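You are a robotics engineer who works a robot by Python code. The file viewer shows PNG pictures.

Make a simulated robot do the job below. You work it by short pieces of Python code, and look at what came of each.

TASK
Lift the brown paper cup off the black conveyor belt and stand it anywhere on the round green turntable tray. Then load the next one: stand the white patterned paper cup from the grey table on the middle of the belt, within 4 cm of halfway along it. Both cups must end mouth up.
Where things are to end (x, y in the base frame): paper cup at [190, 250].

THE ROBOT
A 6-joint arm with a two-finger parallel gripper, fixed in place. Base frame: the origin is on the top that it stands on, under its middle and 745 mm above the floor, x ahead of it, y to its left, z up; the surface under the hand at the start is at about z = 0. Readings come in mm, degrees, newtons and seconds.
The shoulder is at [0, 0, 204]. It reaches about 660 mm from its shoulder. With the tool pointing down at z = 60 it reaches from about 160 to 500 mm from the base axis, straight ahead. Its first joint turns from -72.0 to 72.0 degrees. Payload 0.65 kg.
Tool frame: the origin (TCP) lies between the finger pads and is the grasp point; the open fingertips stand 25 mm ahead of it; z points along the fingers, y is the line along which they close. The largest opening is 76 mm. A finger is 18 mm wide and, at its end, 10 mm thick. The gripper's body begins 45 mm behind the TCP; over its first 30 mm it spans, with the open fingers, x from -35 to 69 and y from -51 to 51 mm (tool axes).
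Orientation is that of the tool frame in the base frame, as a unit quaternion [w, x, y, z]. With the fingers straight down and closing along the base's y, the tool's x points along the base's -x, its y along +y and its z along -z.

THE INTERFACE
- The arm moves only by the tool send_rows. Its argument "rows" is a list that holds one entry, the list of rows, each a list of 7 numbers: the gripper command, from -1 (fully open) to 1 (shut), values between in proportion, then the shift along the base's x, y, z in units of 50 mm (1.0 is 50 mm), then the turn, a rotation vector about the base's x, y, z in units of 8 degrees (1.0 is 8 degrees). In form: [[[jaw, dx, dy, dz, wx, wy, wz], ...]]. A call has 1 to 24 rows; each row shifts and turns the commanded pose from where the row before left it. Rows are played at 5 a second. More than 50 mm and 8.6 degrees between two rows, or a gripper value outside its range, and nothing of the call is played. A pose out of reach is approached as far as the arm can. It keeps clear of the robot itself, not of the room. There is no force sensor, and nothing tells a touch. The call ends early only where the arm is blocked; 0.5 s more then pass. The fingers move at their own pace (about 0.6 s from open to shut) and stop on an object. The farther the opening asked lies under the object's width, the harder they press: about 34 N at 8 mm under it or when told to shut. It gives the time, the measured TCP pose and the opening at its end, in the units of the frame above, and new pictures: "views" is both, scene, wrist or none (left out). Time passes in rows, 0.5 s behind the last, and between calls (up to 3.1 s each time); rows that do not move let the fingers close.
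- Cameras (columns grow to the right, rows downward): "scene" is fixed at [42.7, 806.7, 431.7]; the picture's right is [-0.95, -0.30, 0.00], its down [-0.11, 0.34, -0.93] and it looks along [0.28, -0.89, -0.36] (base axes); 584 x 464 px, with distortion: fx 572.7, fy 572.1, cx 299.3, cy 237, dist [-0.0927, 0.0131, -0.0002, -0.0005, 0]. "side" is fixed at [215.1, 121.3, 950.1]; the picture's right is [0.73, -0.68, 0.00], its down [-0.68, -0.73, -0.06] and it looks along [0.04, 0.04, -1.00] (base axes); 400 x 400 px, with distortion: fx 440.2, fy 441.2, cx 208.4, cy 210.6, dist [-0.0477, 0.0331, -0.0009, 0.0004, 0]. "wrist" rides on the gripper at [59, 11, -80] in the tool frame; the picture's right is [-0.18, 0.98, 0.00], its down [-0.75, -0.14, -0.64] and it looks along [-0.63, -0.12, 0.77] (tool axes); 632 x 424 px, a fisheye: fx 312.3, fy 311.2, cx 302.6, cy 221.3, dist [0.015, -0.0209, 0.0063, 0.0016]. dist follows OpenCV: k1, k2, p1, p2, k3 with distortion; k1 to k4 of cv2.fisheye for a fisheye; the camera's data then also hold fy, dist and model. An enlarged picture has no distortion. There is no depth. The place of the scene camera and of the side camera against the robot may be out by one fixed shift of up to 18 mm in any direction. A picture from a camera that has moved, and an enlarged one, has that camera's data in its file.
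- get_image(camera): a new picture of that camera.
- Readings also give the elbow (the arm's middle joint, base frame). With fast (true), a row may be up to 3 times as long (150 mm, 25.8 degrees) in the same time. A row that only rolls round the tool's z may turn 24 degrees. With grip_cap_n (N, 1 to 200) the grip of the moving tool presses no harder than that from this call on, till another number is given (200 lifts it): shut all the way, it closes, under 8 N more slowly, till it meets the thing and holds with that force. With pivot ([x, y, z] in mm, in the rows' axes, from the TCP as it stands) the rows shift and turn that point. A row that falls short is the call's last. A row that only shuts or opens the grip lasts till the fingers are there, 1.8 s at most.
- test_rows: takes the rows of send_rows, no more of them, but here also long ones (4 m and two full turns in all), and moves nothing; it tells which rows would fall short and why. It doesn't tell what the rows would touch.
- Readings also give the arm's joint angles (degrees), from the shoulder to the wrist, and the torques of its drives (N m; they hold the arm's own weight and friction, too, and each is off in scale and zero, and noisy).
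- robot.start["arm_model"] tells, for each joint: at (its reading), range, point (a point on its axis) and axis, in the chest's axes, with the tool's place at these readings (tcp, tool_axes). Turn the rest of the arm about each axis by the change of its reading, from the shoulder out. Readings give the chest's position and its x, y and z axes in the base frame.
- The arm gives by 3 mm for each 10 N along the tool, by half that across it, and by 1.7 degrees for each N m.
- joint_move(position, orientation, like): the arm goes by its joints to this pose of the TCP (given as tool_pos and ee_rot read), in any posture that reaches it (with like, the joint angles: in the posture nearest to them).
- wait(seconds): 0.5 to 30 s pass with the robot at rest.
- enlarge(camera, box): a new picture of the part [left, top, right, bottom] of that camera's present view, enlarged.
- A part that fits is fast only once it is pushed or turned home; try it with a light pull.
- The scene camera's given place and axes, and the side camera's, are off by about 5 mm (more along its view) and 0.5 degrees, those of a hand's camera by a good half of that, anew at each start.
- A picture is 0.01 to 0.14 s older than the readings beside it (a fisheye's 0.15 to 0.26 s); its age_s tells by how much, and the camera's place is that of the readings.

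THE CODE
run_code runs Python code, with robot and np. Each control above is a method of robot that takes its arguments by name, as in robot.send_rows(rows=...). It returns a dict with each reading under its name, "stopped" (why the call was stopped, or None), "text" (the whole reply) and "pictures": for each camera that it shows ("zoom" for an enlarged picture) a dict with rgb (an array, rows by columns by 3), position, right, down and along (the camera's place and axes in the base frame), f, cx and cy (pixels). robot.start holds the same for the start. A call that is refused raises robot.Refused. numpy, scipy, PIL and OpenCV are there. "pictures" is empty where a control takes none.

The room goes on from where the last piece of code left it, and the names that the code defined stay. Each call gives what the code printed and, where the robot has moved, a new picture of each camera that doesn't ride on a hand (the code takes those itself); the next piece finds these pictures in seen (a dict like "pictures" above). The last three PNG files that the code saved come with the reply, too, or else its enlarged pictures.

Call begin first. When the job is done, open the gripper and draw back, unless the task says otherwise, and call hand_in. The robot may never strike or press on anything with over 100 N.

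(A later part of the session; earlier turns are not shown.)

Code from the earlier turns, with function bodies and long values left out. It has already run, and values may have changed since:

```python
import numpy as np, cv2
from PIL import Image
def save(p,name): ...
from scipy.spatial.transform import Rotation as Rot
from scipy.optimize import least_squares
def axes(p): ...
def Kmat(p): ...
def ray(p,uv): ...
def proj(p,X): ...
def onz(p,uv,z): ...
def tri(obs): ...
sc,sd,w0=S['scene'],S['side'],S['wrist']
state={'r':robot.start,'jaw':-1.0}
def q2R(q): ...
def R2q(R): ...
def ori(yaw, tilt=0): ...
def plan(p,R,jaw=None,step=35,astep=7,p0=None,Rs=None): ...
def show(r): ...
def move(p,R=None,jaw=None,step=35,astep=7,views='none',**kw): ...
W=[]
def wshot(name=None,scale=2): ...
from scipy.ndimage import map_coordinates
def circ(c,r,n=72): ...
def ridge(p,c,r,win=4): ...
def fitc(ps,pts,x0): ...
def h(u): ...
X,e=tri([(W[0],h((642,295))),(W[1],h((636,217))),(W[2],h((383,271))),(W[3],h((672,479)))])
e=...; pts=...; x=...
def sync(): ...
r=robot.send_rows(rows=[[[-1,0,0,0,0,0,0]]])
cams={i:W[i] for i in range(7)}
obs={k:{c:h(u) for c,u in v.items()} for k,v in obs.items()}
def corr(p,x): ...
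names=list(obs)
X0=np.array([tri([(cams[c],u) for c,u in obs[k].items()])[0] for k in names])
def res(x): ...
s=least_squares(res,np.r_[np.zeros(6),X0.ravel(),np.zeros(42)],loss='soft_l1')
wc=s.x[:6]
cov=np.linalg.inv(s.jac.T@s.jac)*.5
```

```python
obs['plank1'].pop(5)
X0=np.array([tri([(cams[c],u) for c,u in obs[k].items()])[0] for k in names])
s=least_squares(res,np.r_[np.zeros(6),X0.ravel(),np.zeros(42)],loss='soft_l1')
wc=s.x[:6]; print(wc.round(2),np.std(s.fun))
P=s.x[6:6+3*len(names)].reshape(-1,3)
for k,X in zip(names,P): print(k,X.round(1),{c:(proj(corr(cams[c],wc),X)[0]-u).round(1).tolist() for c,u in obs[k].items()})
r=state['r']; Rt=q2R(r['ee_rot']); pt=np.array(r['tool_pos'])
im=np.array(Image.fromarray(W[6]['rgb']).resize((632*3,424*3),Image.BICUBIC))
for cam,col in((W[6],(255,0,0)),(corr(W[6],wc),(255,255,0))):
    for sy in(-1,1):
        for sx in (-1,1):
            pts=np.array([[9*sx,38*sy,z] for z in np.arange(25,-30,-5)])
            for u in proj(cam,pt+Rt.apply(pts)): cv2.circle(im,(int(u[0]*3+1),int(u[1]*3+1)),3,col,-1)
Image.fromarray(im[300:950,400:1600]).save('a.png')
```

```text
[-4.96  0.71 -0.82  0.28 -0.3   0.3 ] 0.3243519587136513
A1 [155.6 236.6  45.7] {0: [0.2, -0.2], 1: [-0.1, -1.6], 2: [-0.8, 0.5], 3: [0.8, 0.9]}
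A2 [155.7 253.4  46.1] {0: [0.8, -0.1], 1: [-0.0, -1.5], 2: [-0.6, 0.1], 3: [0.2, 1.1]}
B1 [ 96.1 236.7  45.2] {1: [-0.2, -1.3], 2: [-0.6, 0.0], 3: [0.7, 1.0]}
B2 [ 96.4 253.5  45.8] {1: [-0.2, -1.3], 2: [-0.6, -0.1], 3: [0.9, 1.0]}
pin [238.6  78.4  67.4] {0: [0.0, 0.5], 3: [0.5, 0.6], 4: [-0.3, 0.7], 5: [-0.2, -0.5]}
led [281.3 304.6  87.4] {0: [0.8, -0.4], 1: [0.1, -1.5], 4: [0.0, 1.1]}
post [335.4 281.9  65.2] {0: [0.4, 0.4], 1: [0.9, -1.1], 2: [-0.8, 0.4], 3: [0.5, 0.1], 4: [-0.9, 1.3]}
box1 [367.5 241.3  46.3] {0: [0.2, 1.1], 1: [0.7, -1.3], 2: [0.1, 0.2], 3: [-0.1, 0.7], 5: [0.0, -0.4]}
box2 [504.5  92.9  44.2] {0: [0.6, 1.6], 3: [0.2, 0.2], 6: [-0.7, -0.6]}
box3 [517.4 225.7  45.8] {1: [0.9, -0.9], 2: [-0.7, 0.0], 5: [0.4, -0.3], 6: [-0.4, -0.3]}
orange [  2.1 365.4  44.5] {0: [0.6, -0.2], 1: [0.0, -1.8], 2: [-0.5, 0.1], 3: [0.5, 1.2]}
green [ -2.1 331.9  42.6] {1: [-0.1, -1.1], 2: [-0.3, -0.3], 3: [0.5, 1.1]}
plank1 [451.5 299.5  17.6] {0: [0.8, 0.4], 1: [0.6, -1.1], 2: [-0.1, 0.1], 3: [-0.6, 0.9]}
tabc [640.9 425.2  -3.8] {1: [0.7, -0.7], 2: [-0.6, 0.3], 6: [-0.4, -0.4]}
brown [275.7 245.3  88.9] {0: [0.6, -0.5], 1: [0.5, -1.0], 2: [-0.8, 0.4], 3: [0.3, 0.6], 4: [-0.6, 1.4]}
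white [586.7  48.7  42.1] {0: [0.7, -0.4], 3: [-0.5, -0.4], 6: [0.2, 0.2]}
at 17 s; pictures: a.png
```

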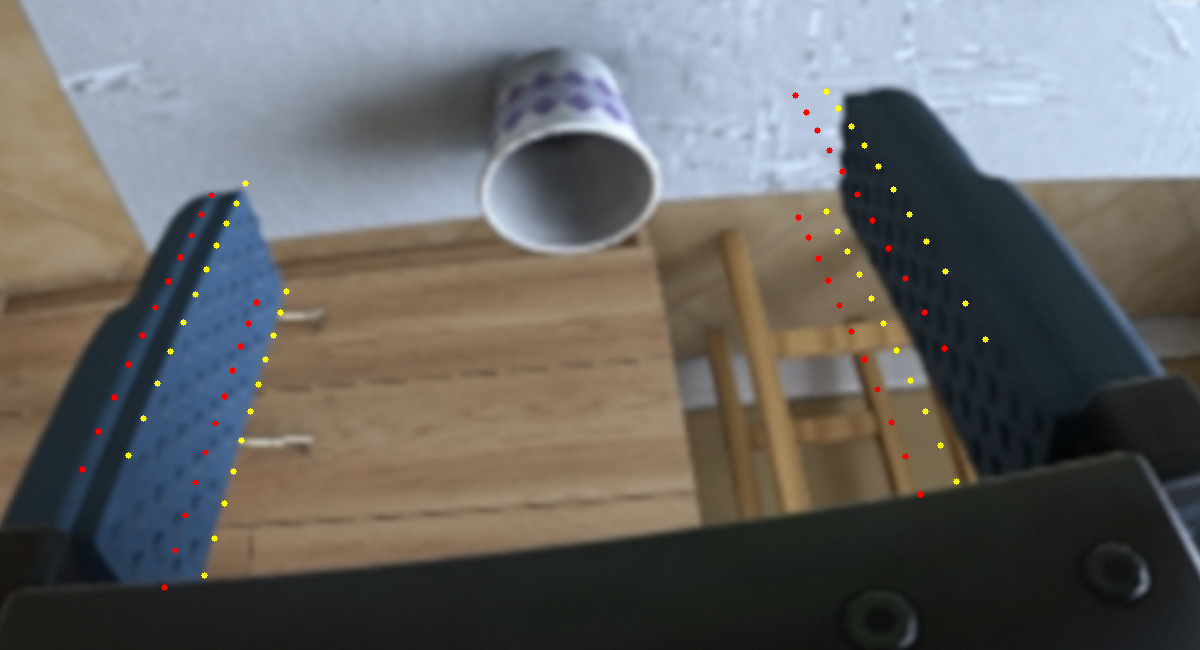

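```python
def fine(p,R=None,tol=0.7,n=2,**kw):
    R=state['R'] if R is None else R
    sync(); r=move(p,R,**kw)
    for i in range(n):
        r=robot.wait(seconds=0.5); state['r']=r
        if np.linalg.norm(np.array(r['tool_pos'])-p)<tol: break
        sync(); r=move(p,R)
    return r
sync(); move([380,130,200],ori(40))
fine([275.7,245.3,140],ori(90)); robot.wait(seconds=0.5)
p=corr(wshot('a.png'),wc)
u=ridge(p,[275.7,245.3,89],24.5,win=6)
ps=[corr(W[i],wc) for i in range(4)]+[p]; pts=[ridge(q,[275.7,245.3,89],24.5,win=4) for q in ps[:4]]+[u]
x,e=fitc(ps,pts,[275.7,245.3,89,24.5]); print(x,e)
print(fitc([p],[u],x))
P=onz(p,u,x[2]); s=least_squares(lambda y:np.linalg.norm(P[:,:2]-y[:2],axis=1)-y[2],[x[0],x[1],x[3]],loss='soft_l1',f_scale=.3); print(s.x.round(1))
```

```text
t 18.4 pos [383.7, 129.4, 200.5] z [-0.006 -0.    -1.   ] y [-0.638  0.77   0.004] w 76.0 stop None J [-18.6, 32.0, 0.0, 91.8, 0.2, 90.4, -21.0] T [0.59, -6.18, -0.06, -4.4, 0.1, 0.04, -0.03]
t 20.5 pos [275.0, 245.1, 138.3] z [ 0.001 -0.004 -1.   ] y [-1.    -0.006 -0.001] w 76.0 stop None J [-41.9, 25.5, 0.0, 113.5, -0.2, 90.0, -48.3] T [-0.14, -6.21, -0.04, -3.98, 0.08, 0.02, 0.01]
t 21.4 pos [275.9, 246.4, 140.3] z [ 0.001 -0.001 -1.   ] y [-1.    -0.    -0.001] w 76.0 stop None J [-41.7, 25.5, 0.0, 112.9, -0.1, 90.0, -48.3] T [0.11, -6.16, -0.05, -4.28, -0.02, 0.02, -0.03]
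t 22.3 pos [276.0, 246.3, 140.3] z [-0.003  0.006 -1.   ] y [-1.    -0.     0.003] w 76.0 stop None J [-41.5, 25.3, 0.0, 112.9, 0.3, 89.8, -48.6] T [0.33, -6.2, -0.07, -3.95, 0.08, -0.06, -0.06]
W 7 [266.4 183.6 219.7]
[276.87730574 246.44795241  89.34959939  24.72364195] 0.5043369354205334
(array([2.71278163e+02, 1.82699672e+02, 2.20772144e+02, 1.17243785e-05]), np.float64(4.721981165574617e-08))
[277.6 246.1  25. ]
at 23 s; pictures: scene, side, a.png
```

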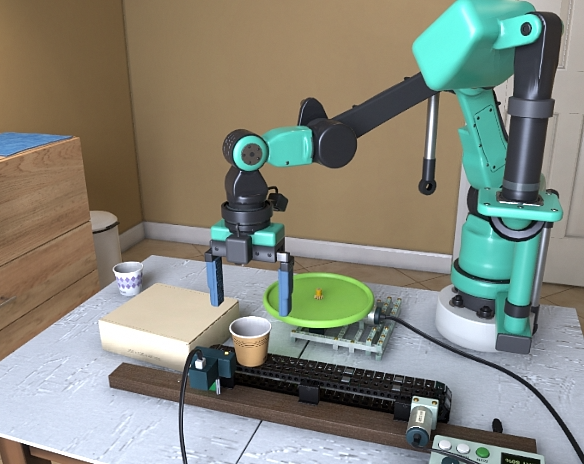

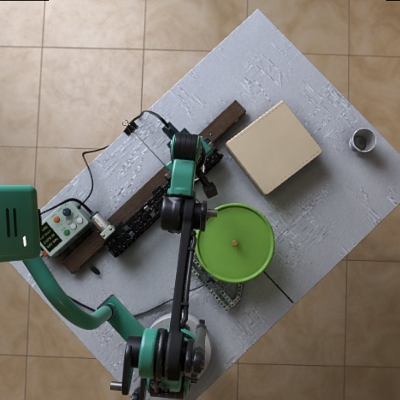

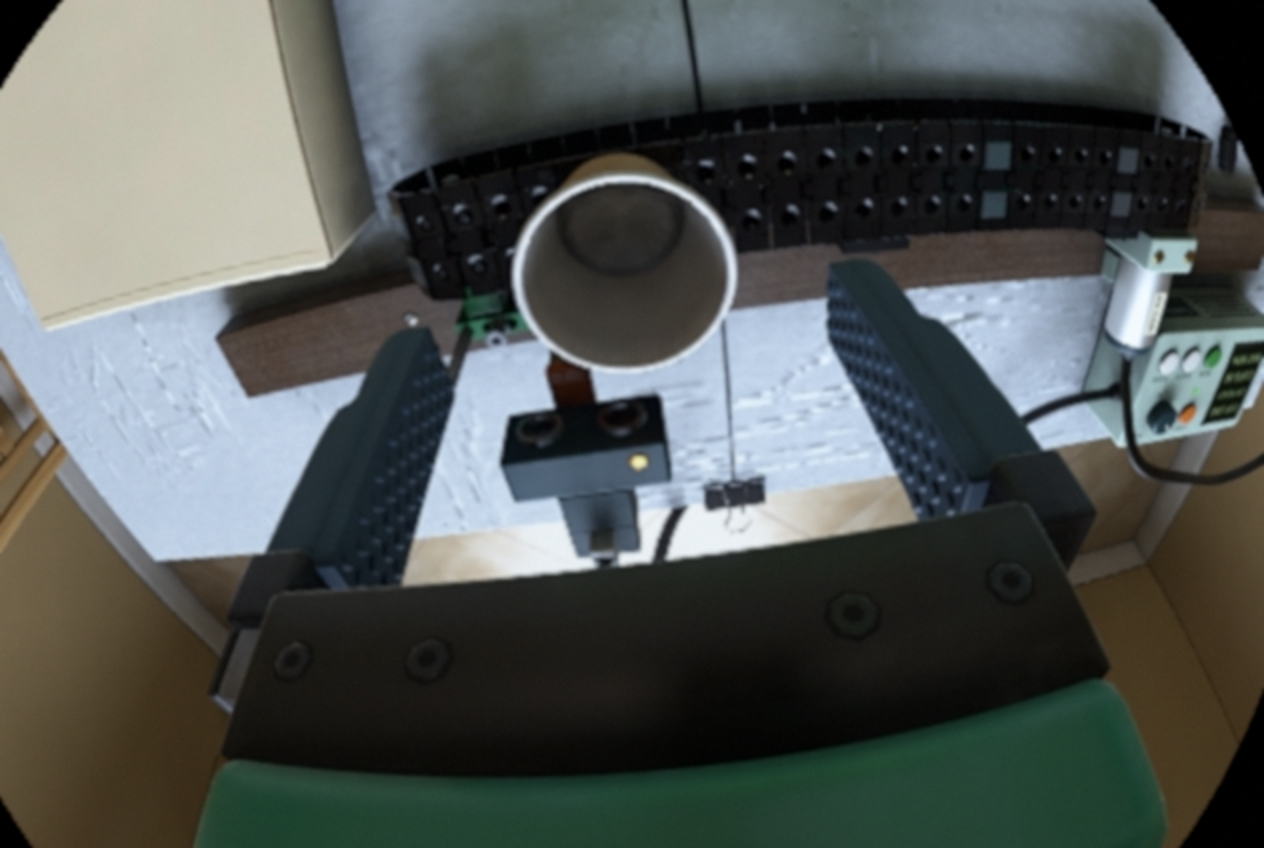

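```python
sync(); move([277,246,86],ori(90),step=15); state['r']=robot.wait(seconds=0.5); show(state['r'])
p=corr(wshot('a.png'),wc)
u=ridge(p,[277,246,89.4],24.8,win=8); print(len(u))
s=least_squares(lambda y:np.linalg.norm(onz(p,u,y[2])[:,:2]-y[:2],axis=1)-24.8,[277,246,89],loss='soft_l1',f_scale=.3); print(s.x.round(1))
r=robot.enlarge(camera='scene',box=[180,280,320,400]);save(r['pictures']['zoom'],'b.png'); zb0=r['pictures']['zoom']
```

```text
t 24.0 pos [275.6, 246.5, 87.1] z [ 0.001 -0.001 -1.   ] y [-1.    -0.    -0.001] w 76.0 stop None J [-41.7, 32.9, 0.0, 126.5, -0.2, 90.0, -48.3] T [-0.32, -6.42, -0.05, -4.07, 0.01, 0.01, 0.02]
t 24.5 pos [275.2, 246.9, 87.3] z [ 0.001 -0.001 -1.   ] y [-1.    -0.    -0.001] w 76.0 stop None J [-41.8, 32.9, 0.0, 126.5, -0.1, 90.0, -48.3] T [0.07, -6.11, -0.01, -3.85, -0.01, 0.02, -0.02]
W 8 [263.6 186.2 166. ]
55
[276.1 247.5  90.4]
at 24 s; pictures: scene, side, a.png, b.png
```

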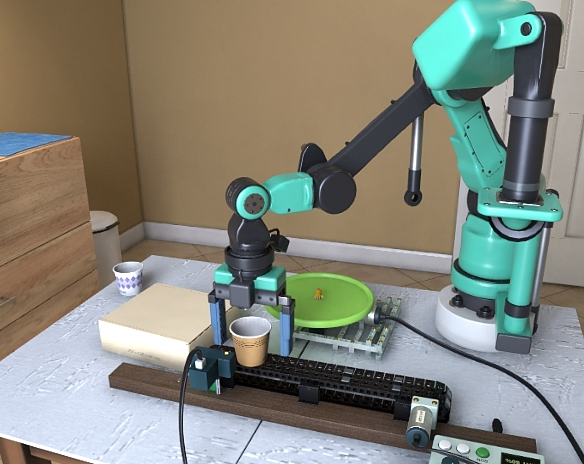

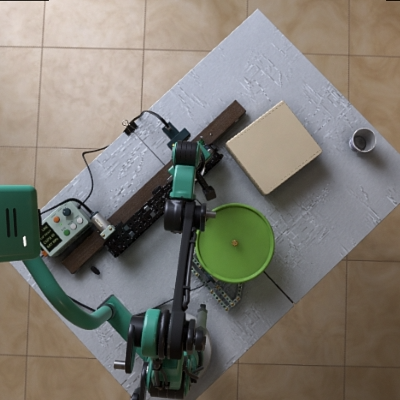

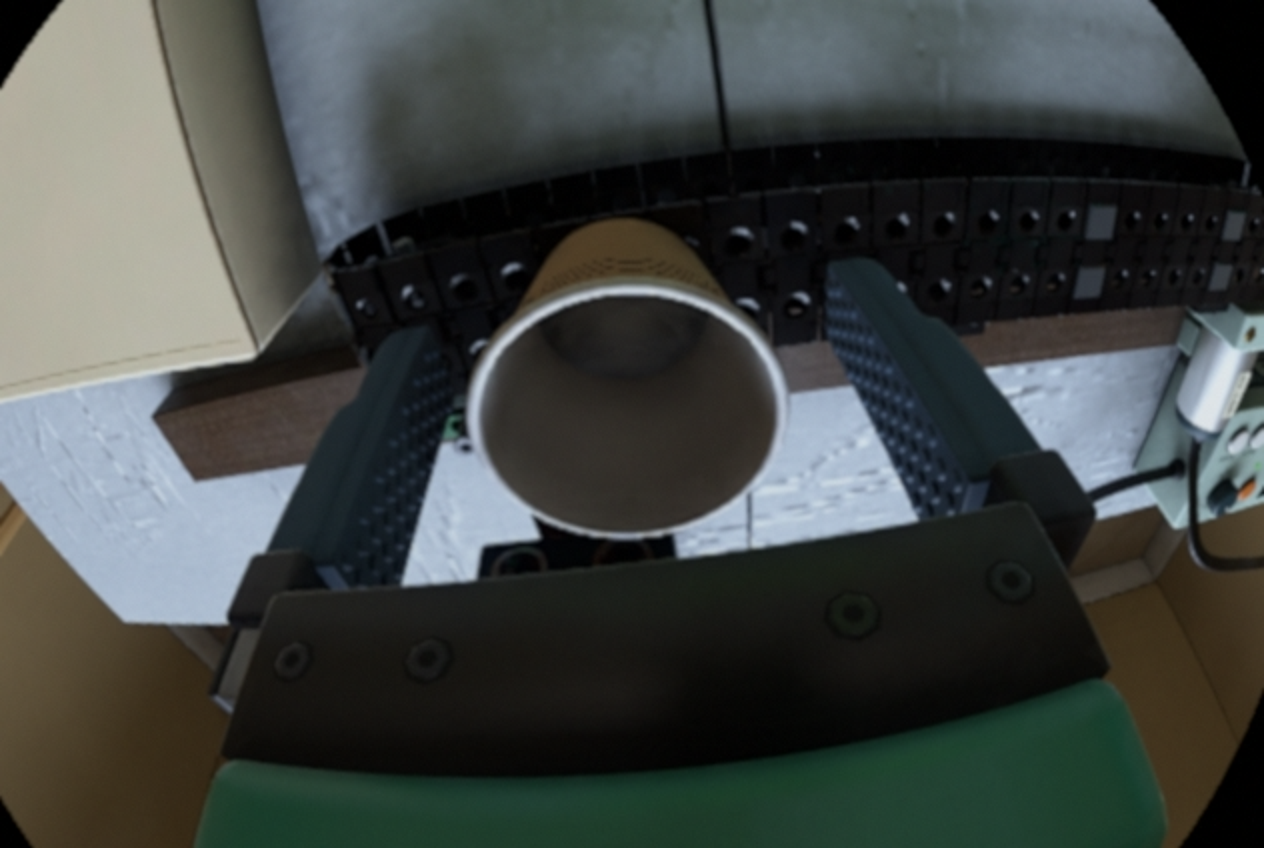

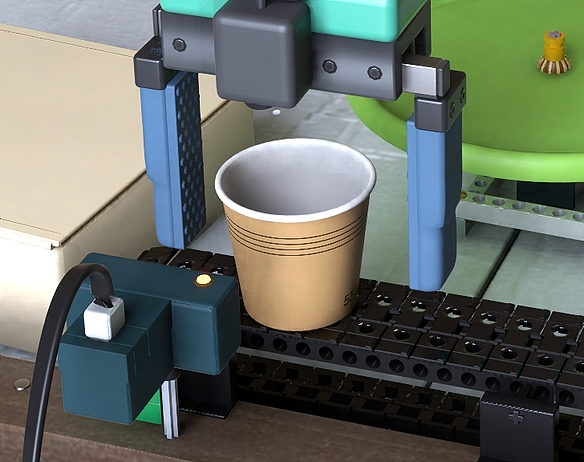

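```python
sync(); move([276.4,247,86.5],ori(90))
r=robot.send_rows(rows=[[[-0.6,0,0,0,0,0,0]]],grip_cap_n=4); show(r)
r=robot.send_rows(rows=[[[1,0,0,0,0,0,0]]*5],grip_cap_n=4); show(r); state['jaw']=1.0
state['r']=robot.wait(seconds=0.5); show(state['r']); grip1=state['r']
p=corr(wshot('a.png'),wc)
def cup_in_view(p,x0,R=24.8,win=8):
    x=np.array(x0,float)
    for w in (win,4):
        u=ridge(p,x,R,win=w)
        s=least_squares(lambda y:np.linalg.norm(onz(p,u,y[2])[:,:2]-y[:2],axis=1)-R,x,loss='soft_l1',f_scale=.3); x=s.x
    return x.round(1),len(u),round(float(np.std(s.fun)),2)
print(cup_in_view(p,[276.4,247,90]))
r=robot.enlarge(camera='scene',box=[180,280,320,400]);save(r['pictures']['zoom'],'b.png')
```

```text
t 24.9 pos [276.7, 246.0, 88.0] z [ 0.001 -0.001 -1.   ] y [-1.    -0.    -0.001] w 76.0 stop None J [-41.7, 33.3, 0.0, 126.6, -0.1, 90.0, -48.3] T [0.3, -5.85, 0.0, -3.64, 0.0, 0.03, -0.06]
t 26.9 pos [276.7, 245.9, 88.0] z [ 0.001 -0.001 -1.   ] y [-1.    -0.    -0.001] w 61.9 stop None J [-41.7, 33.3, 0.0, 126.6, -0.1, 90.0, -48.3] T [0.01, -6.07, -0.09, -3.79, -0.01, 0.02, -0.02]
t 29.5 pos [276.7, 245.9, 88.5] z [ 0.001 -0.001 -1.   ] y [-1.    -0.    -0.001] w 46.3 stop None J [-41.7, 33.2, 0.0, 126.5, -0.2, 90.0, -48.3] T [-0.08, -6.36, 0.0, -3.98, -0.05, 0.01, -0.02]
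t 30.0 pos [276.7, 245.7, 86.9] z [ 0.001 -0.001 -1.   ] y [-1.    -0.    -0.001] w 43.4 stop None J [-41.7, 33.2, 0.0, 126.4, -0.2, 90.0, -48.3] T [-0.01, -6.12, -0.02, -3.73, -0.03, 0.03, -0.02]
W 9 [265.8 185.1 164.7]
(array([275.6, 247.5,  88.1]), 26, 0.56)
at 30 s; pictures: scene, side, a.png, b.png
```

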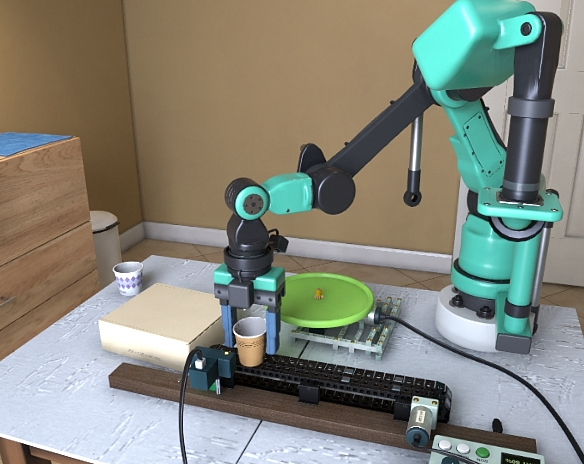

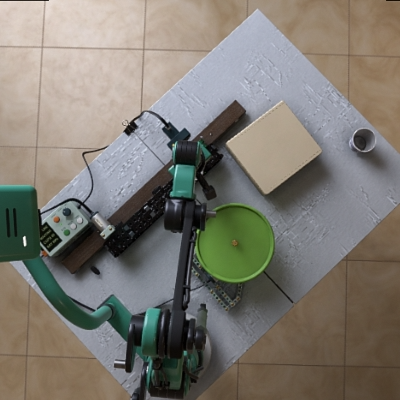

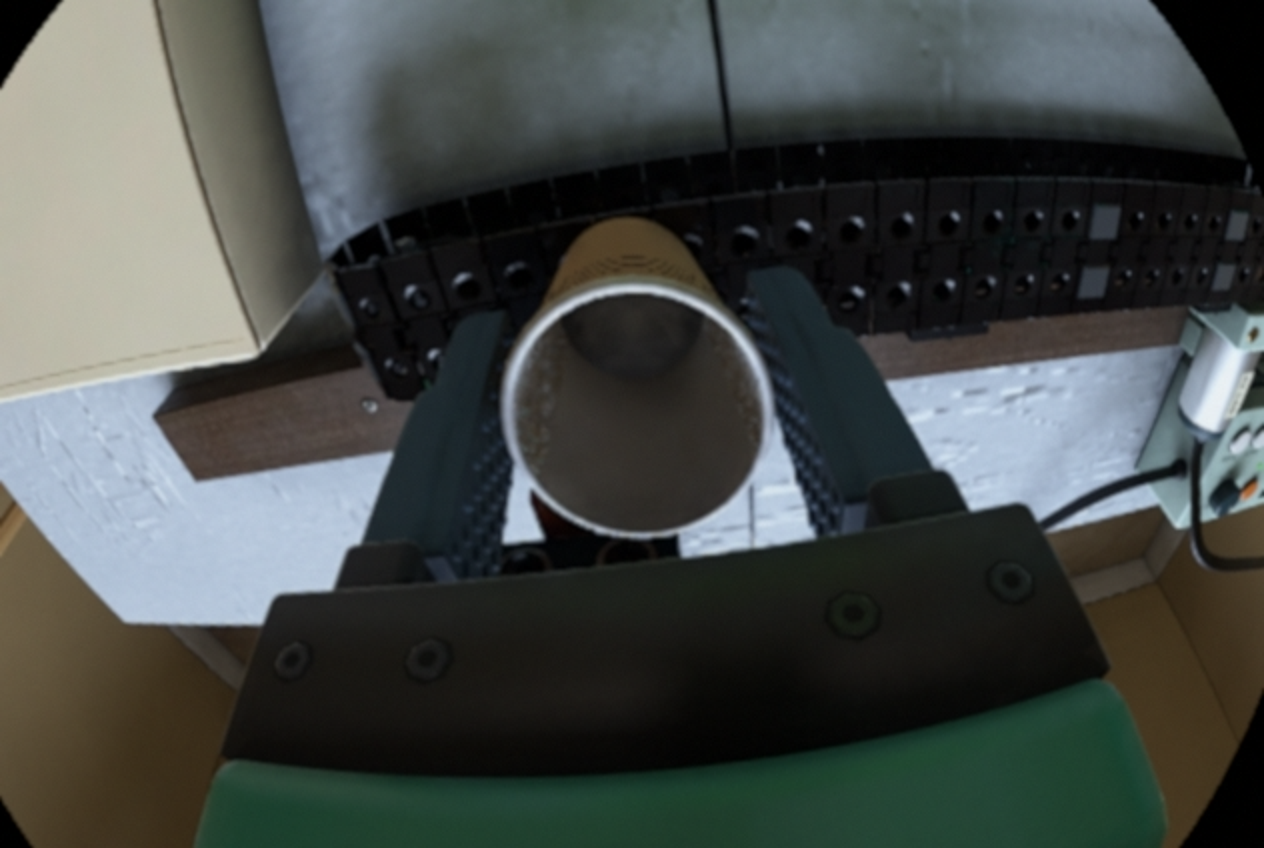

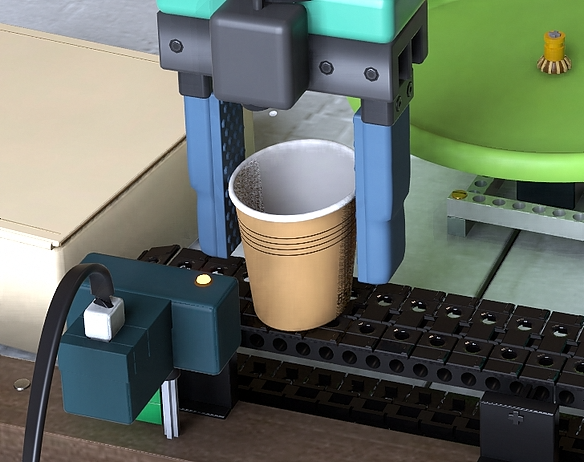

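```python
r=robot.send_rows(rows=[[[-0.24,0,0,0,0,0,0]]*3],grip_cap_n=2); show(r); state['jaw']=-0.24
state['r']=robot.wait(seconds=1.0); show(state['r']); grip1=state['r']
p=corr(wshot('a.png'),wc)
print(cup_in_view(p,[276.4,247,90]))
r=robot.enlarge(camera='scene',box=[180,280,320,400]);save(r['pictures']['zoom'],'b.png')
```

```text
t 31.0 pos [276.7, 245.7, 87.0] z [ 0.001 -0.001 -1.   ] y [-1.    -0.    -0.001] w 47.9 stop None J [-41.7, 33.2, 0.0, 126.4, -0.2, 90.0, -48.3] T [0.02, -6.07, -0.06, -3.78, -0.01, 0.02, -0.02]
t 32.0 pos [276.7, 245.7, 87.0] z [ 0.001 -0.001 -1.   ] y [-1.    -0.    -0.001] w 47.9 stop None J [-41.7, 33.2, 0.0, 126.4, -0.2, 90.0, -48.3] T [0.01, -6.14, -0.1, -3.81, -0.03, 0.02, -0.03]
W 10 [265.8 185.1 164.8]
(array([275.5, 247.3,  88.2]), 39, 0.45)
at 32 s; pictures: scene, side, a.png, b.png
```

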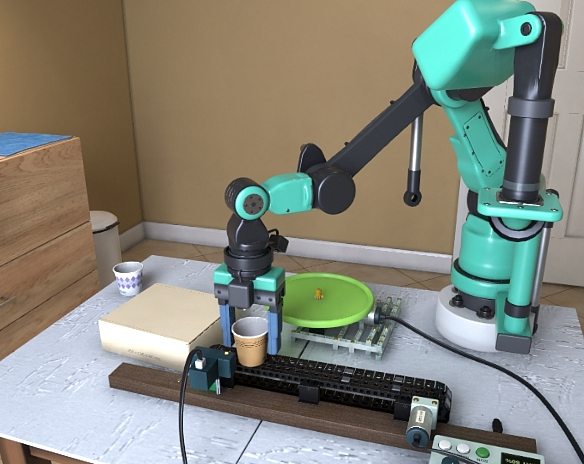

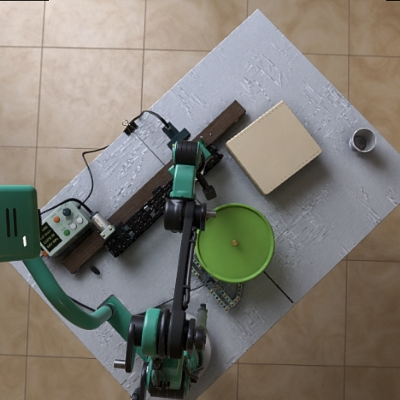

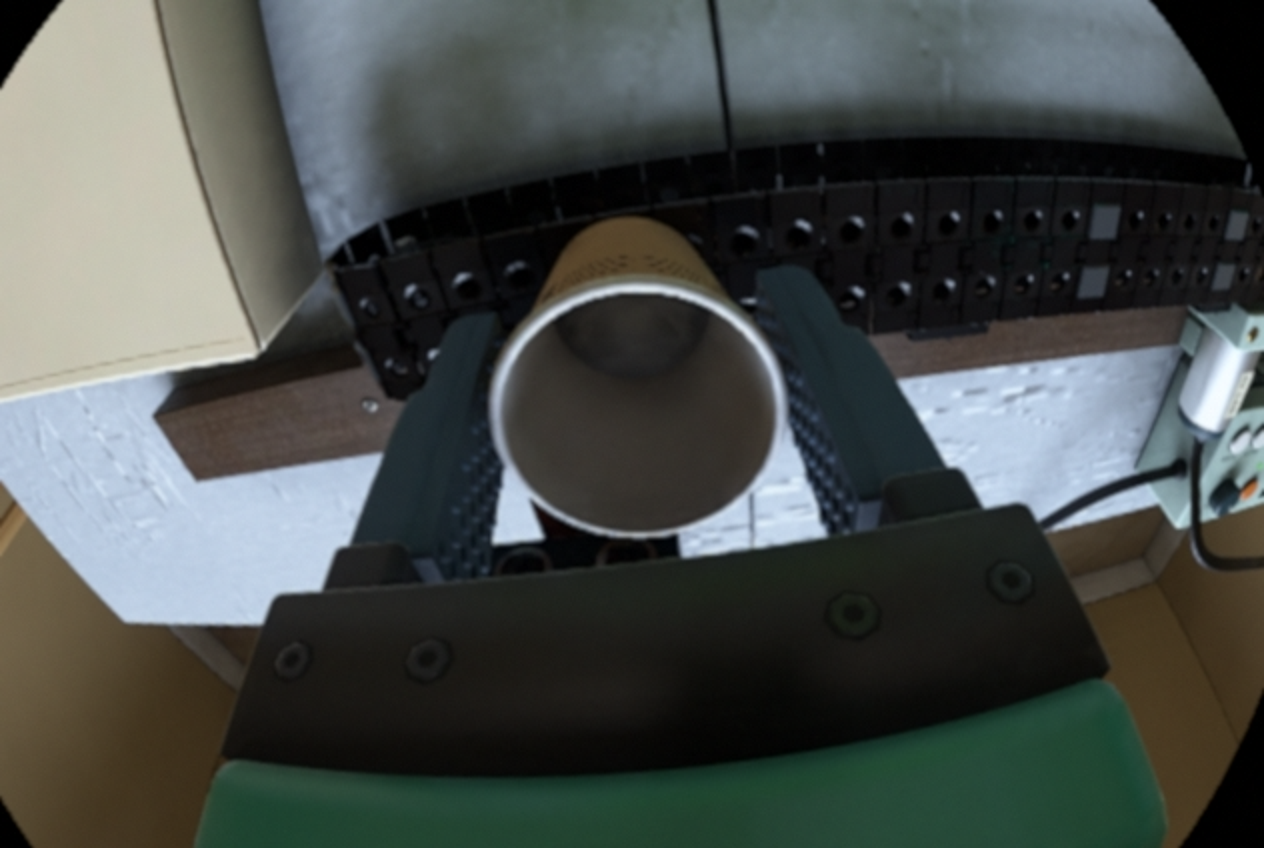

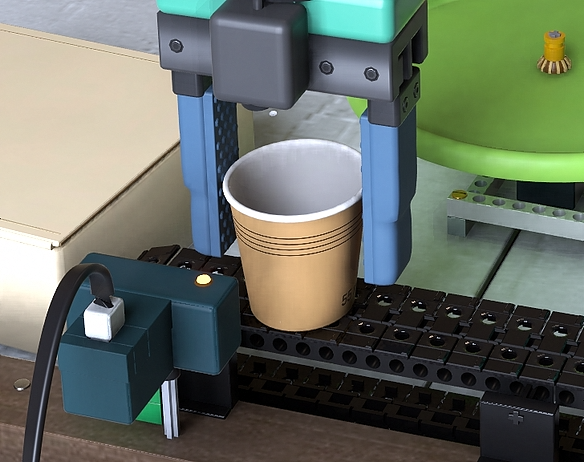

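```python
sync(); move([276.7,245.7,102],ori(90),step=5); state['r']=robot.wait(seconds=0.5); show(state['r'])
p=corr(wshot('a.png',1),wc)
print(cup_in_view(p,[275.5,247.3,103]))
r=robot.enlarge(camera='scene',box=[180,280,320,400]);save(r['pictures']['zoom'],'b.png')
```

```text
t 33.0 pos [276.6, 246.1, 101.4] z [ 0.001 -0.001 -1.   ] y [-1.    -0.    -0.001] w 47.9 stop None J [-41.8, 30.6, 0.0, 122.9, -0.2, 90.0, -48.3] T [-0.33, -6.23, -0.03, -3.84, -0.02, 0.0, 0.0]
t 33.5 pos [276.5, 246.2, 101.3] z [ 0.001 -0.001 -1.   ] y [-1.    -0.    -0.001] w 47.9 stop None J [-41.8, 30.6, 0.0, 122.9, -0.2, 90.0, -48.2] T [0.04, -6.02, 0.06, -3.96, -0.01, 0.01, -0.02]
W 11 [264.4 185.6 181.3]
(array([274.4, 248.5, 104.3]), 37, 0.47)
at 34 s; pictures: scene, side, a.png, b.png
```

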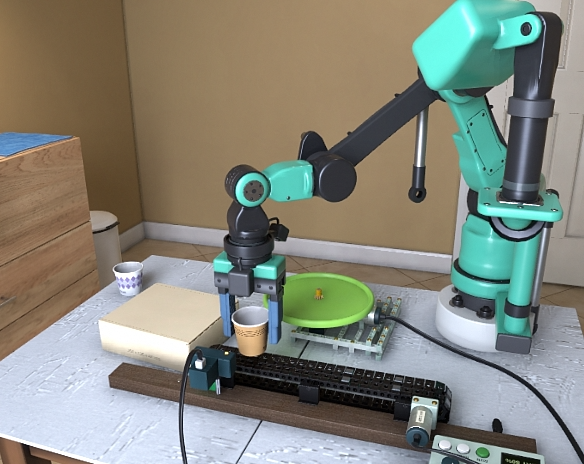

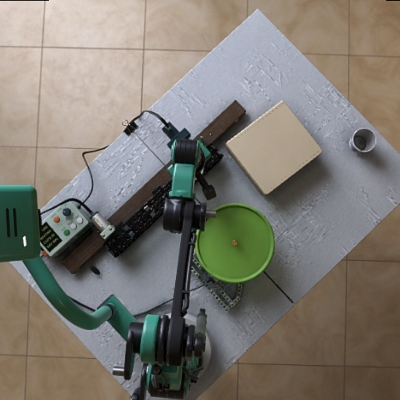

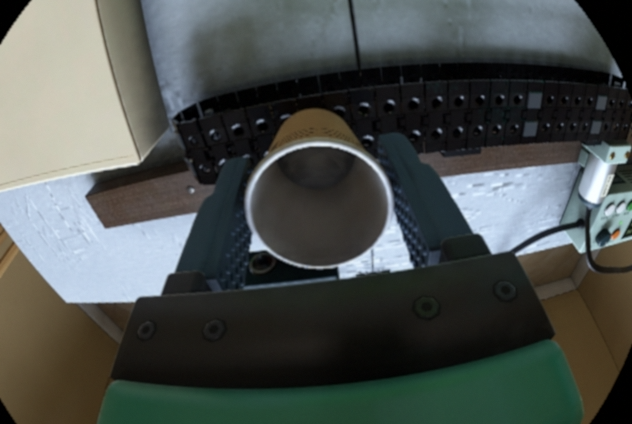

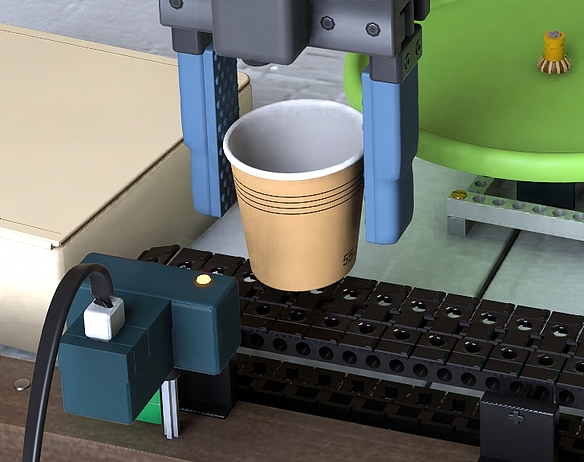

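```python
sync(); move([276.5,246,160],ori(90),step=15)
move([281,78.5,150],ori(0),step=20,astep=6); state['r']=robot.wait(seconds=0.5); show(state['r'])
p=corr(wshot('a.png',2),wc)
r=robot.enlarge(camera='scene',box=[255,235,385,340]);save(r['pictures']['zoom'],'b.png'); zt=r['pictures']['zoom']
r=robot.enlarge(camera='side',box=[30,190,120,280]);save(r['pictures']['zoom'],'c.png')
```

```text
t 34.7 pos [278.2, 244.6, 158.1] z [-0.01   0.004 -1.   ] y [-1.     0.001  0.01 ] w 47.9 stop None J [-41.1, 24.0, 0.0, 108.0, 0.5, 90.3, -49.0] T [0.25, -5.8, -0.01, -4.0, 0.0, -0.01, -0.04]
t 38.1 pos [282.3, 77.1, 147.0] z [ 0.006  0.008 -1.   ] y [-0.     1.     0.008] w 47.9 stop None J [-15.0, 3.5, 0.0, 116.7, 0.3, 89.5, 15.0] T [-0.25, -3.82, -0.01, -4.06, -0.08, 0.03, -0.01]
t 38.6 pos [282.3, 77.3, 147.1] z [ 0.008  0.006 -1.   ] y [-0.002  1.     0.006] w 47.9 stop None J [-15.1, 3.5, 0.0, 116.7, 0.2, 89.5, 14.9] T [-0.06, -3.76, 0.0, -4.13, 0.01, 0.01, -0.03]
W 12 [222.3  86.8 226.7]
at 39 s; pictures: scene, side, a.png, b.png, c.png
```

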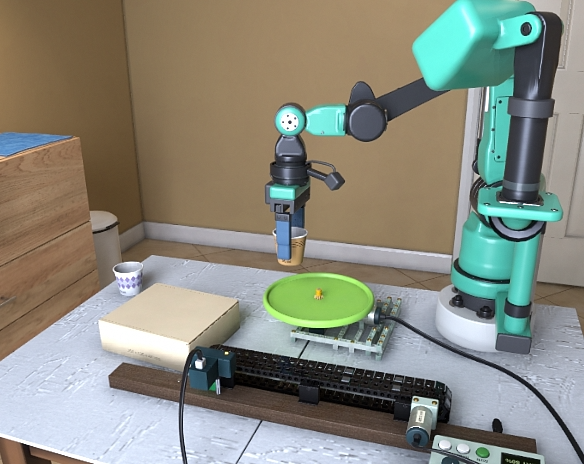

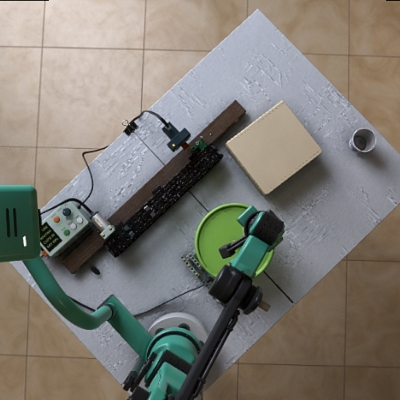

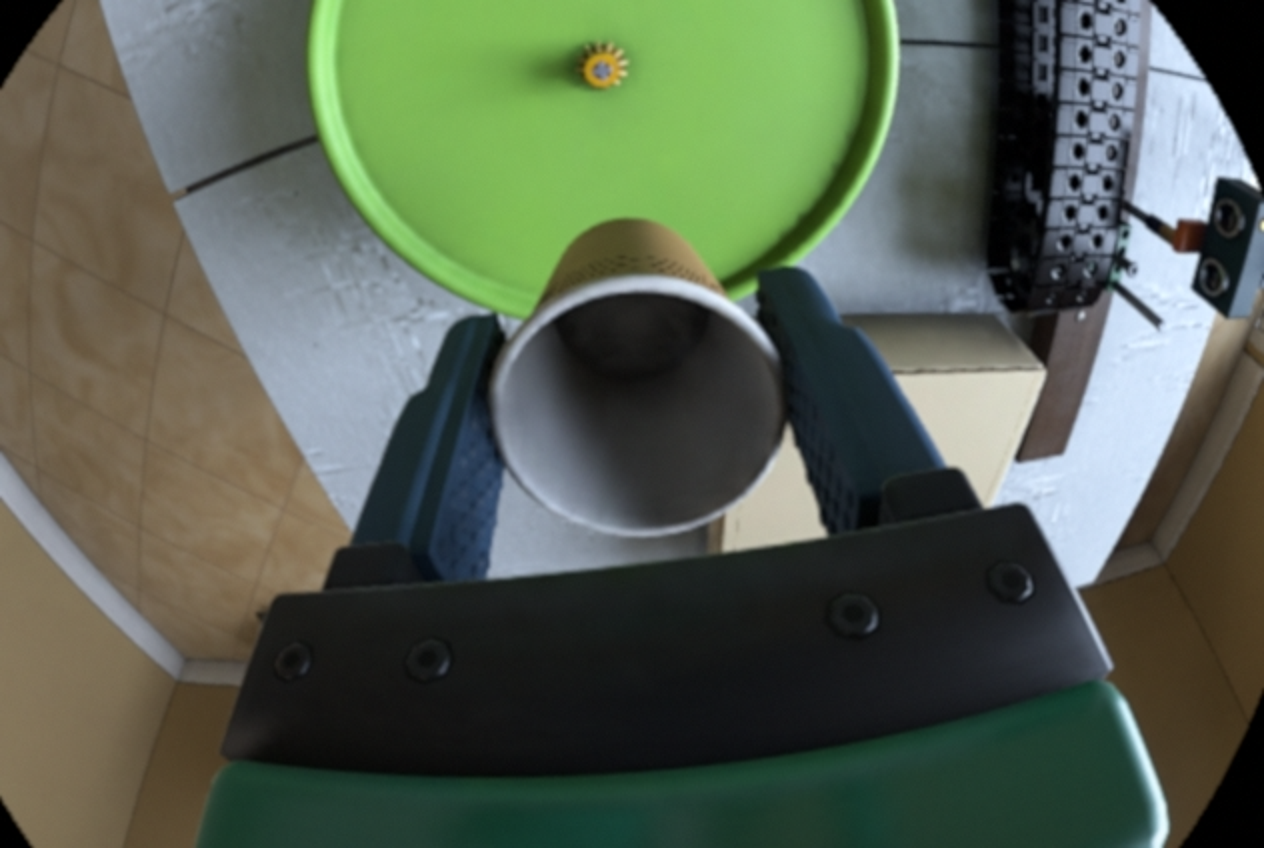

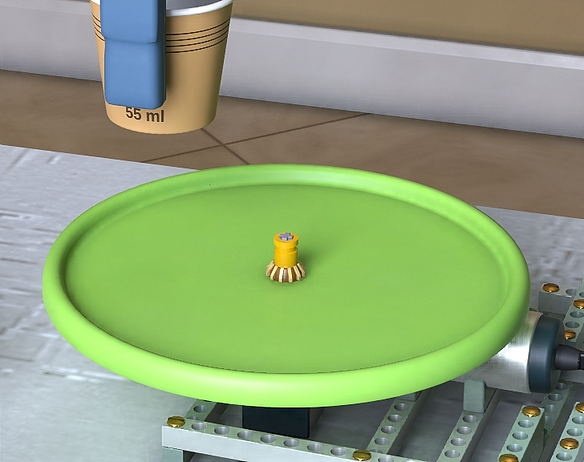

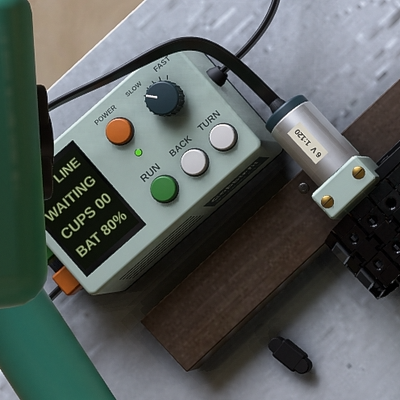

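```python
PX=dict(zip(names,P if len(P)==len(names) else X0))
s=least_squares(res,np.r_[np.zeros(6),X0.ravel(),np.zeros(42)],loss='soft_l1'); PX=dict(zip(names,s.x[6:6+3*len(names)].reshape(-1,3)))
print('pin with new view',tri([(corr(W[i],wc),u) for i,u in obs['pin'].items()]+[(corr(W[12],wc),h((602,71)))]))
print('pin base',tri([(corr(W[3],wc),h((446,71))),(corr(W[4],wc),h((613,182))),(corr(W[5],wc),h((522,285))),(corr(W[12],wc),h((603,64)))]))
def shifted(p,d): q=dict(p); q['position']=p['position']+d; return q
def perp(p,uv,X):
    d=ray(p,uv); v=X-p['position']; return v-d*(v@d)
d1=perp(zt,(286,237),PX['pin']); d2=perp(zb0,(203,280),PX['led']); d3=perp(zb0,(296,180),np.array([276.3,246.5,89.4]))
print(d1,d2,d3)
z1=shifted(zt,d1)
for z in (50,52,54,56,58): print(z,proj(z1,[PX['pin'][0],PX['pin'][1],z]).round(1), proj(z1,circ([PX['pin'][0],PX['pin'][1],z],6.3))[:,1].max().round(1))
im=cv2.resize(zt['rgb'][215:300,240:330],None,fx=8,fy=8,interpolation=cv2.INTER_CUBIC)
for z,col in((54,(255,0,0)),):
    for u in proj(z1,circ([PX['pin'][0],PX['pin'][1],z],6.3,24)): cv2.circle(im,(int((u[0]-240+.5)*8),int((u[1]-215+.5)*8)),3,col,-1)
Image.fromarray(im).save('a.png')
im=zb0['rgb'].copy(); z2=shifted(zb0,d3)
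for u in proj(z2,np.r_[circ([276.3,246.5,89.4],24.8,36),circ([276.3,246.5,45.7],18.5,36)]): cv2.circle(im,(int(u[0]+.5),int(u[1]+.5)),1,(255,0,0),-1)
Image.fromarray(cv2.resize(im[120:350,190:400],None,fx=3,fy=3,interpolation=cv2.INTER_CUBIC)).save('b.png')
```

```text
pin with new view (array([238.6,  78.4,  67.7]), [0.4, 0.5, 0.5, 0.4, 0.7])
pin base (array([238.3,  79.1,  57.5]), [0.4, 0.4, 0.5, 0.2])
[-4.74152218 -3.3880329   4.08420524] [-4.79584881 -4.97971632  3.7575169 ] [-4.43645919 -4.20551712  3.70573419]
50 [[285.3 283.9]] 292.5
52 [[285.4 278.5]] 287.2
54 [[285.4 273.2]] 281.8
56 [[285.5 267.8]] 276.4
58 [[285.6 262.4]] 271.0
at 39 s; pictures: a.png, b.png
```

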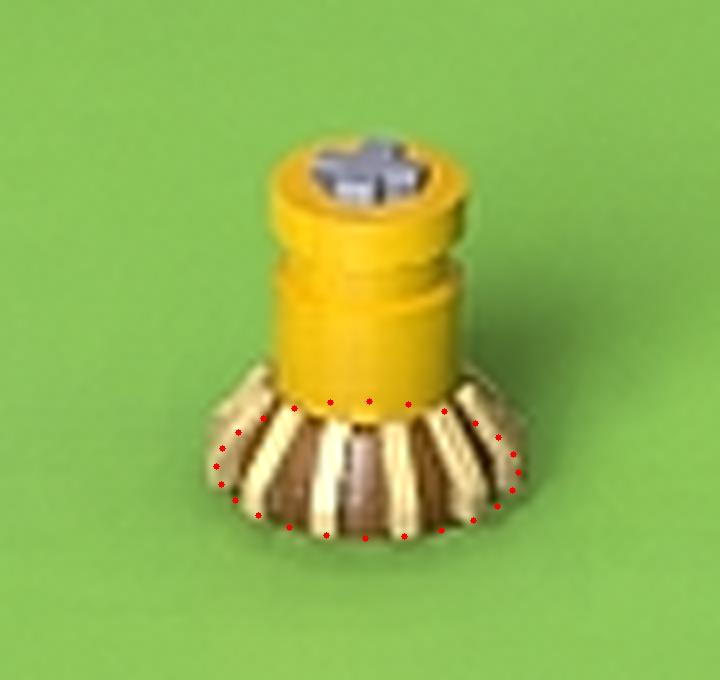

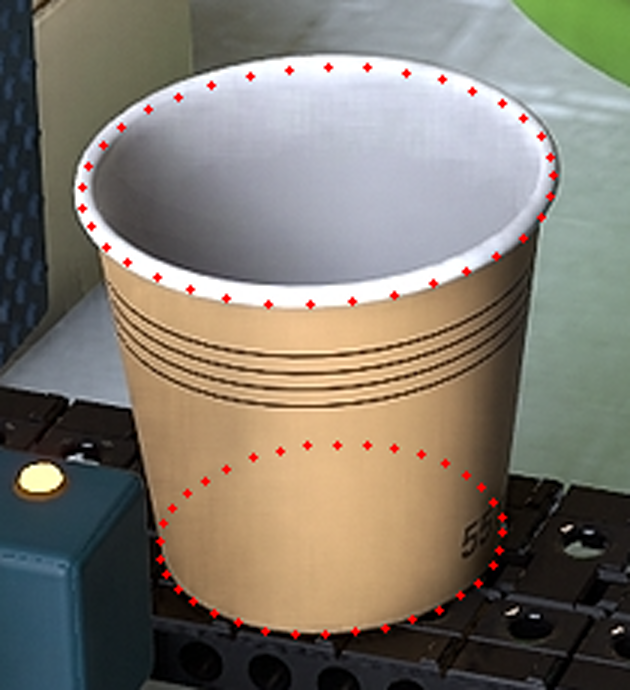

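```python
sync(); move([279,78.5,101],ori(0),step=12); state['r']=robot.wait(seconds=0.5); show(state['r'])
p=corr(wshot('a.png',1),wc)
r=robot.enlarge(camera='scene',box=[255,235,385,340]);zt2=r['pictures']['zoom']
def overlay(z,d,circles,name,crop=None,sc_=2):
    im=cv2.resize(z['rgb'],None,fx=sc_,fy=sc_,interpolation=cv2.INTER_CUBIC); q=shifted(z,d)
    for c,rr in circles:
        for u in proj(q,circ(c,rr,36)): cv2.circle(im,(int((u[0]+.5)*sc_),int((u[1]+.5)*sc_)),1,(255,0,0),-1)
    Image.fromarray(im).save(name)
tp=np.array(state['r']['tool_pos'])
overlay(zt2,d1,[([tp[0]+1,tp[1],54],18.5),([tp[0]+1,tp[1],tp[2]+2.2],24.8),([238.6,78.4,54],72)],'b.png')
```

```text
t 39.8 pos [277.0, 77.2, 103.6] z [-0.002  0.004 -1.   ] y [-0.002  1.     0.004] w 47.9 stop None J [-15.5, 10.8, 0.0, 130.9, 0.2, 90.0, 15.4] T [-0.11, -3.73, -0.06, -3.31, 0.02, 0.06, 0.0]
t 40.3 pos [277.0, 77.3, 103.7] z [-0.002  0.004 -1.   ] y [-0.002  1.     0.004] w 47.9 stop None J [-15.5, 10.9, 0.0, 130.9, 0.2, 90.0, 15.4] T [0.03, -4.26, 0.01, -3.77, 0.02, 0.02, -0.03]
W 13 [219.2  87.4 182.3]
at 40 s; pictures: scene, side, a.png, b.png
```

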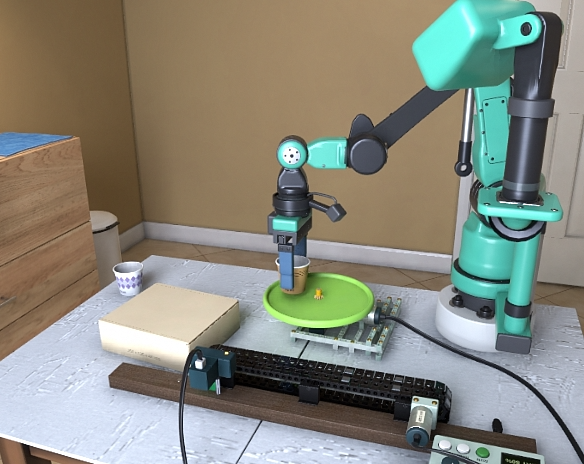

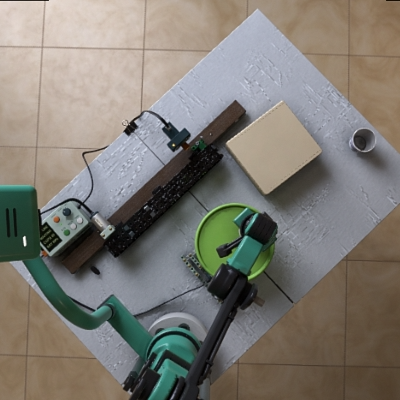

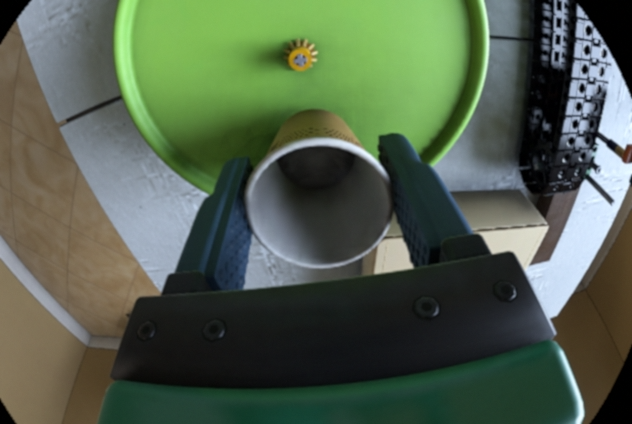

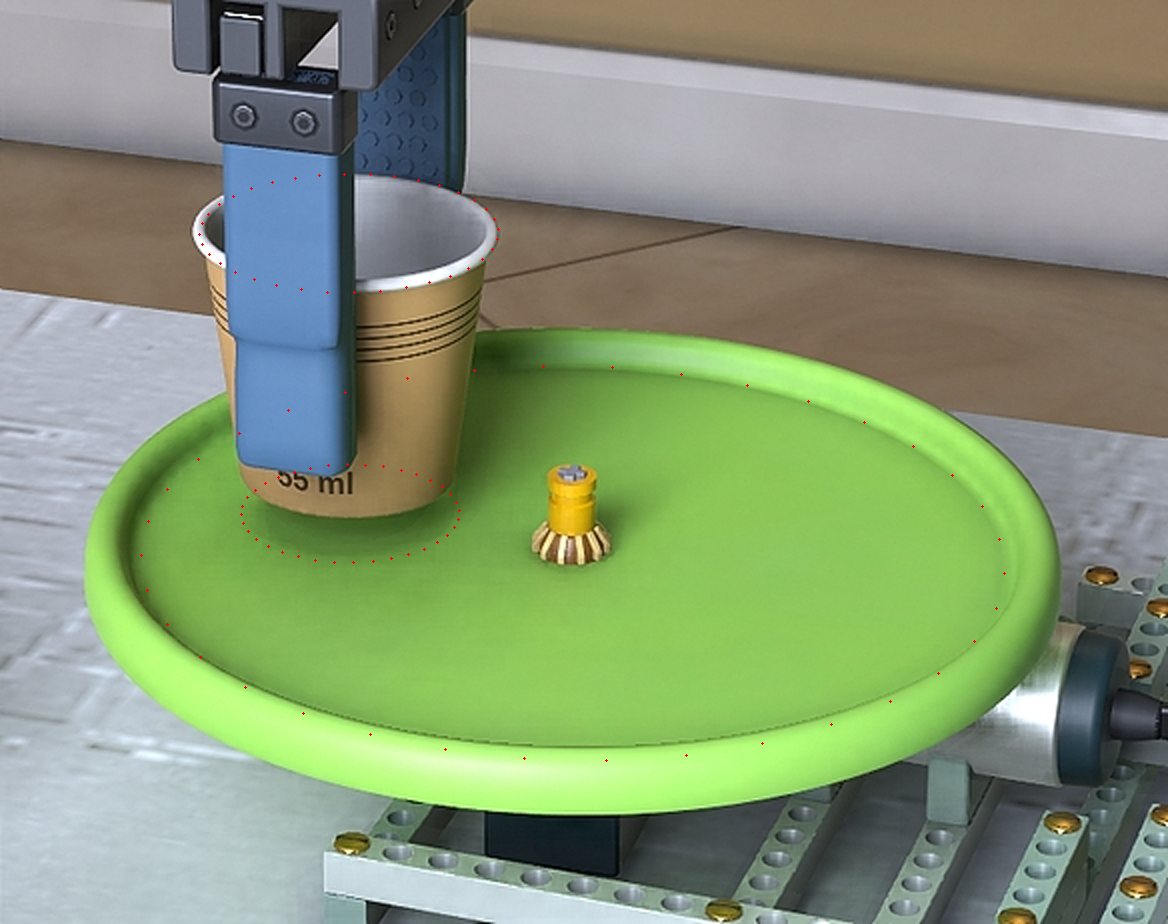

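```python
def rel(d,step=4,**kw):
    sync(); move(state['p']+np.array(d,float),step=step,**kw); state['r']=robot.wait(seconds=0.5); show(state['r'])
rel([1,0,-8.3],step=2.5)
p=corr(wshot('a.png',1),wc)
r=robot.enlarge(camera='scene',box=[255,235,385,340]);zt2=r['pictures']['zoom']
tp=np.array(state['r']['tool_pos'])
overlay(zt2,d1,[([tp[0]+1,tp[1],54],18.5),([tp[0]+1,tp[1],tp[2]+2.2],24.8)],'b.png')
```

```text
t 41.5 pos [279.7, 78.4, 93.7] z [-0.002  0.004 -1.   ] y [-0.002  1.     0.004] w 48.5 stop None J [-15.6, 13.5, 0.0, 134.0, 0.2, 90.0, 15.4] T [0.01, -4.02, -0.04, -3.35, 0.03, -0.01, -0.01]
t 42.0 pos [279.7, 78.4, 93.7] z [-0.002  0.004 -1.   ] y [-0.002  1.     0.004] w 48.0 stop None J [-15.6, 13.5, 0.0, 134.0, 0.2, 90.0, 15.4] T [0.03, -4.11, -0.12, -3.39, 0.02, -0.01, -0.02]
W 14 [219.8  88.  172.4]
at 42 s; pictures: scene, side, a.png, b.png
```

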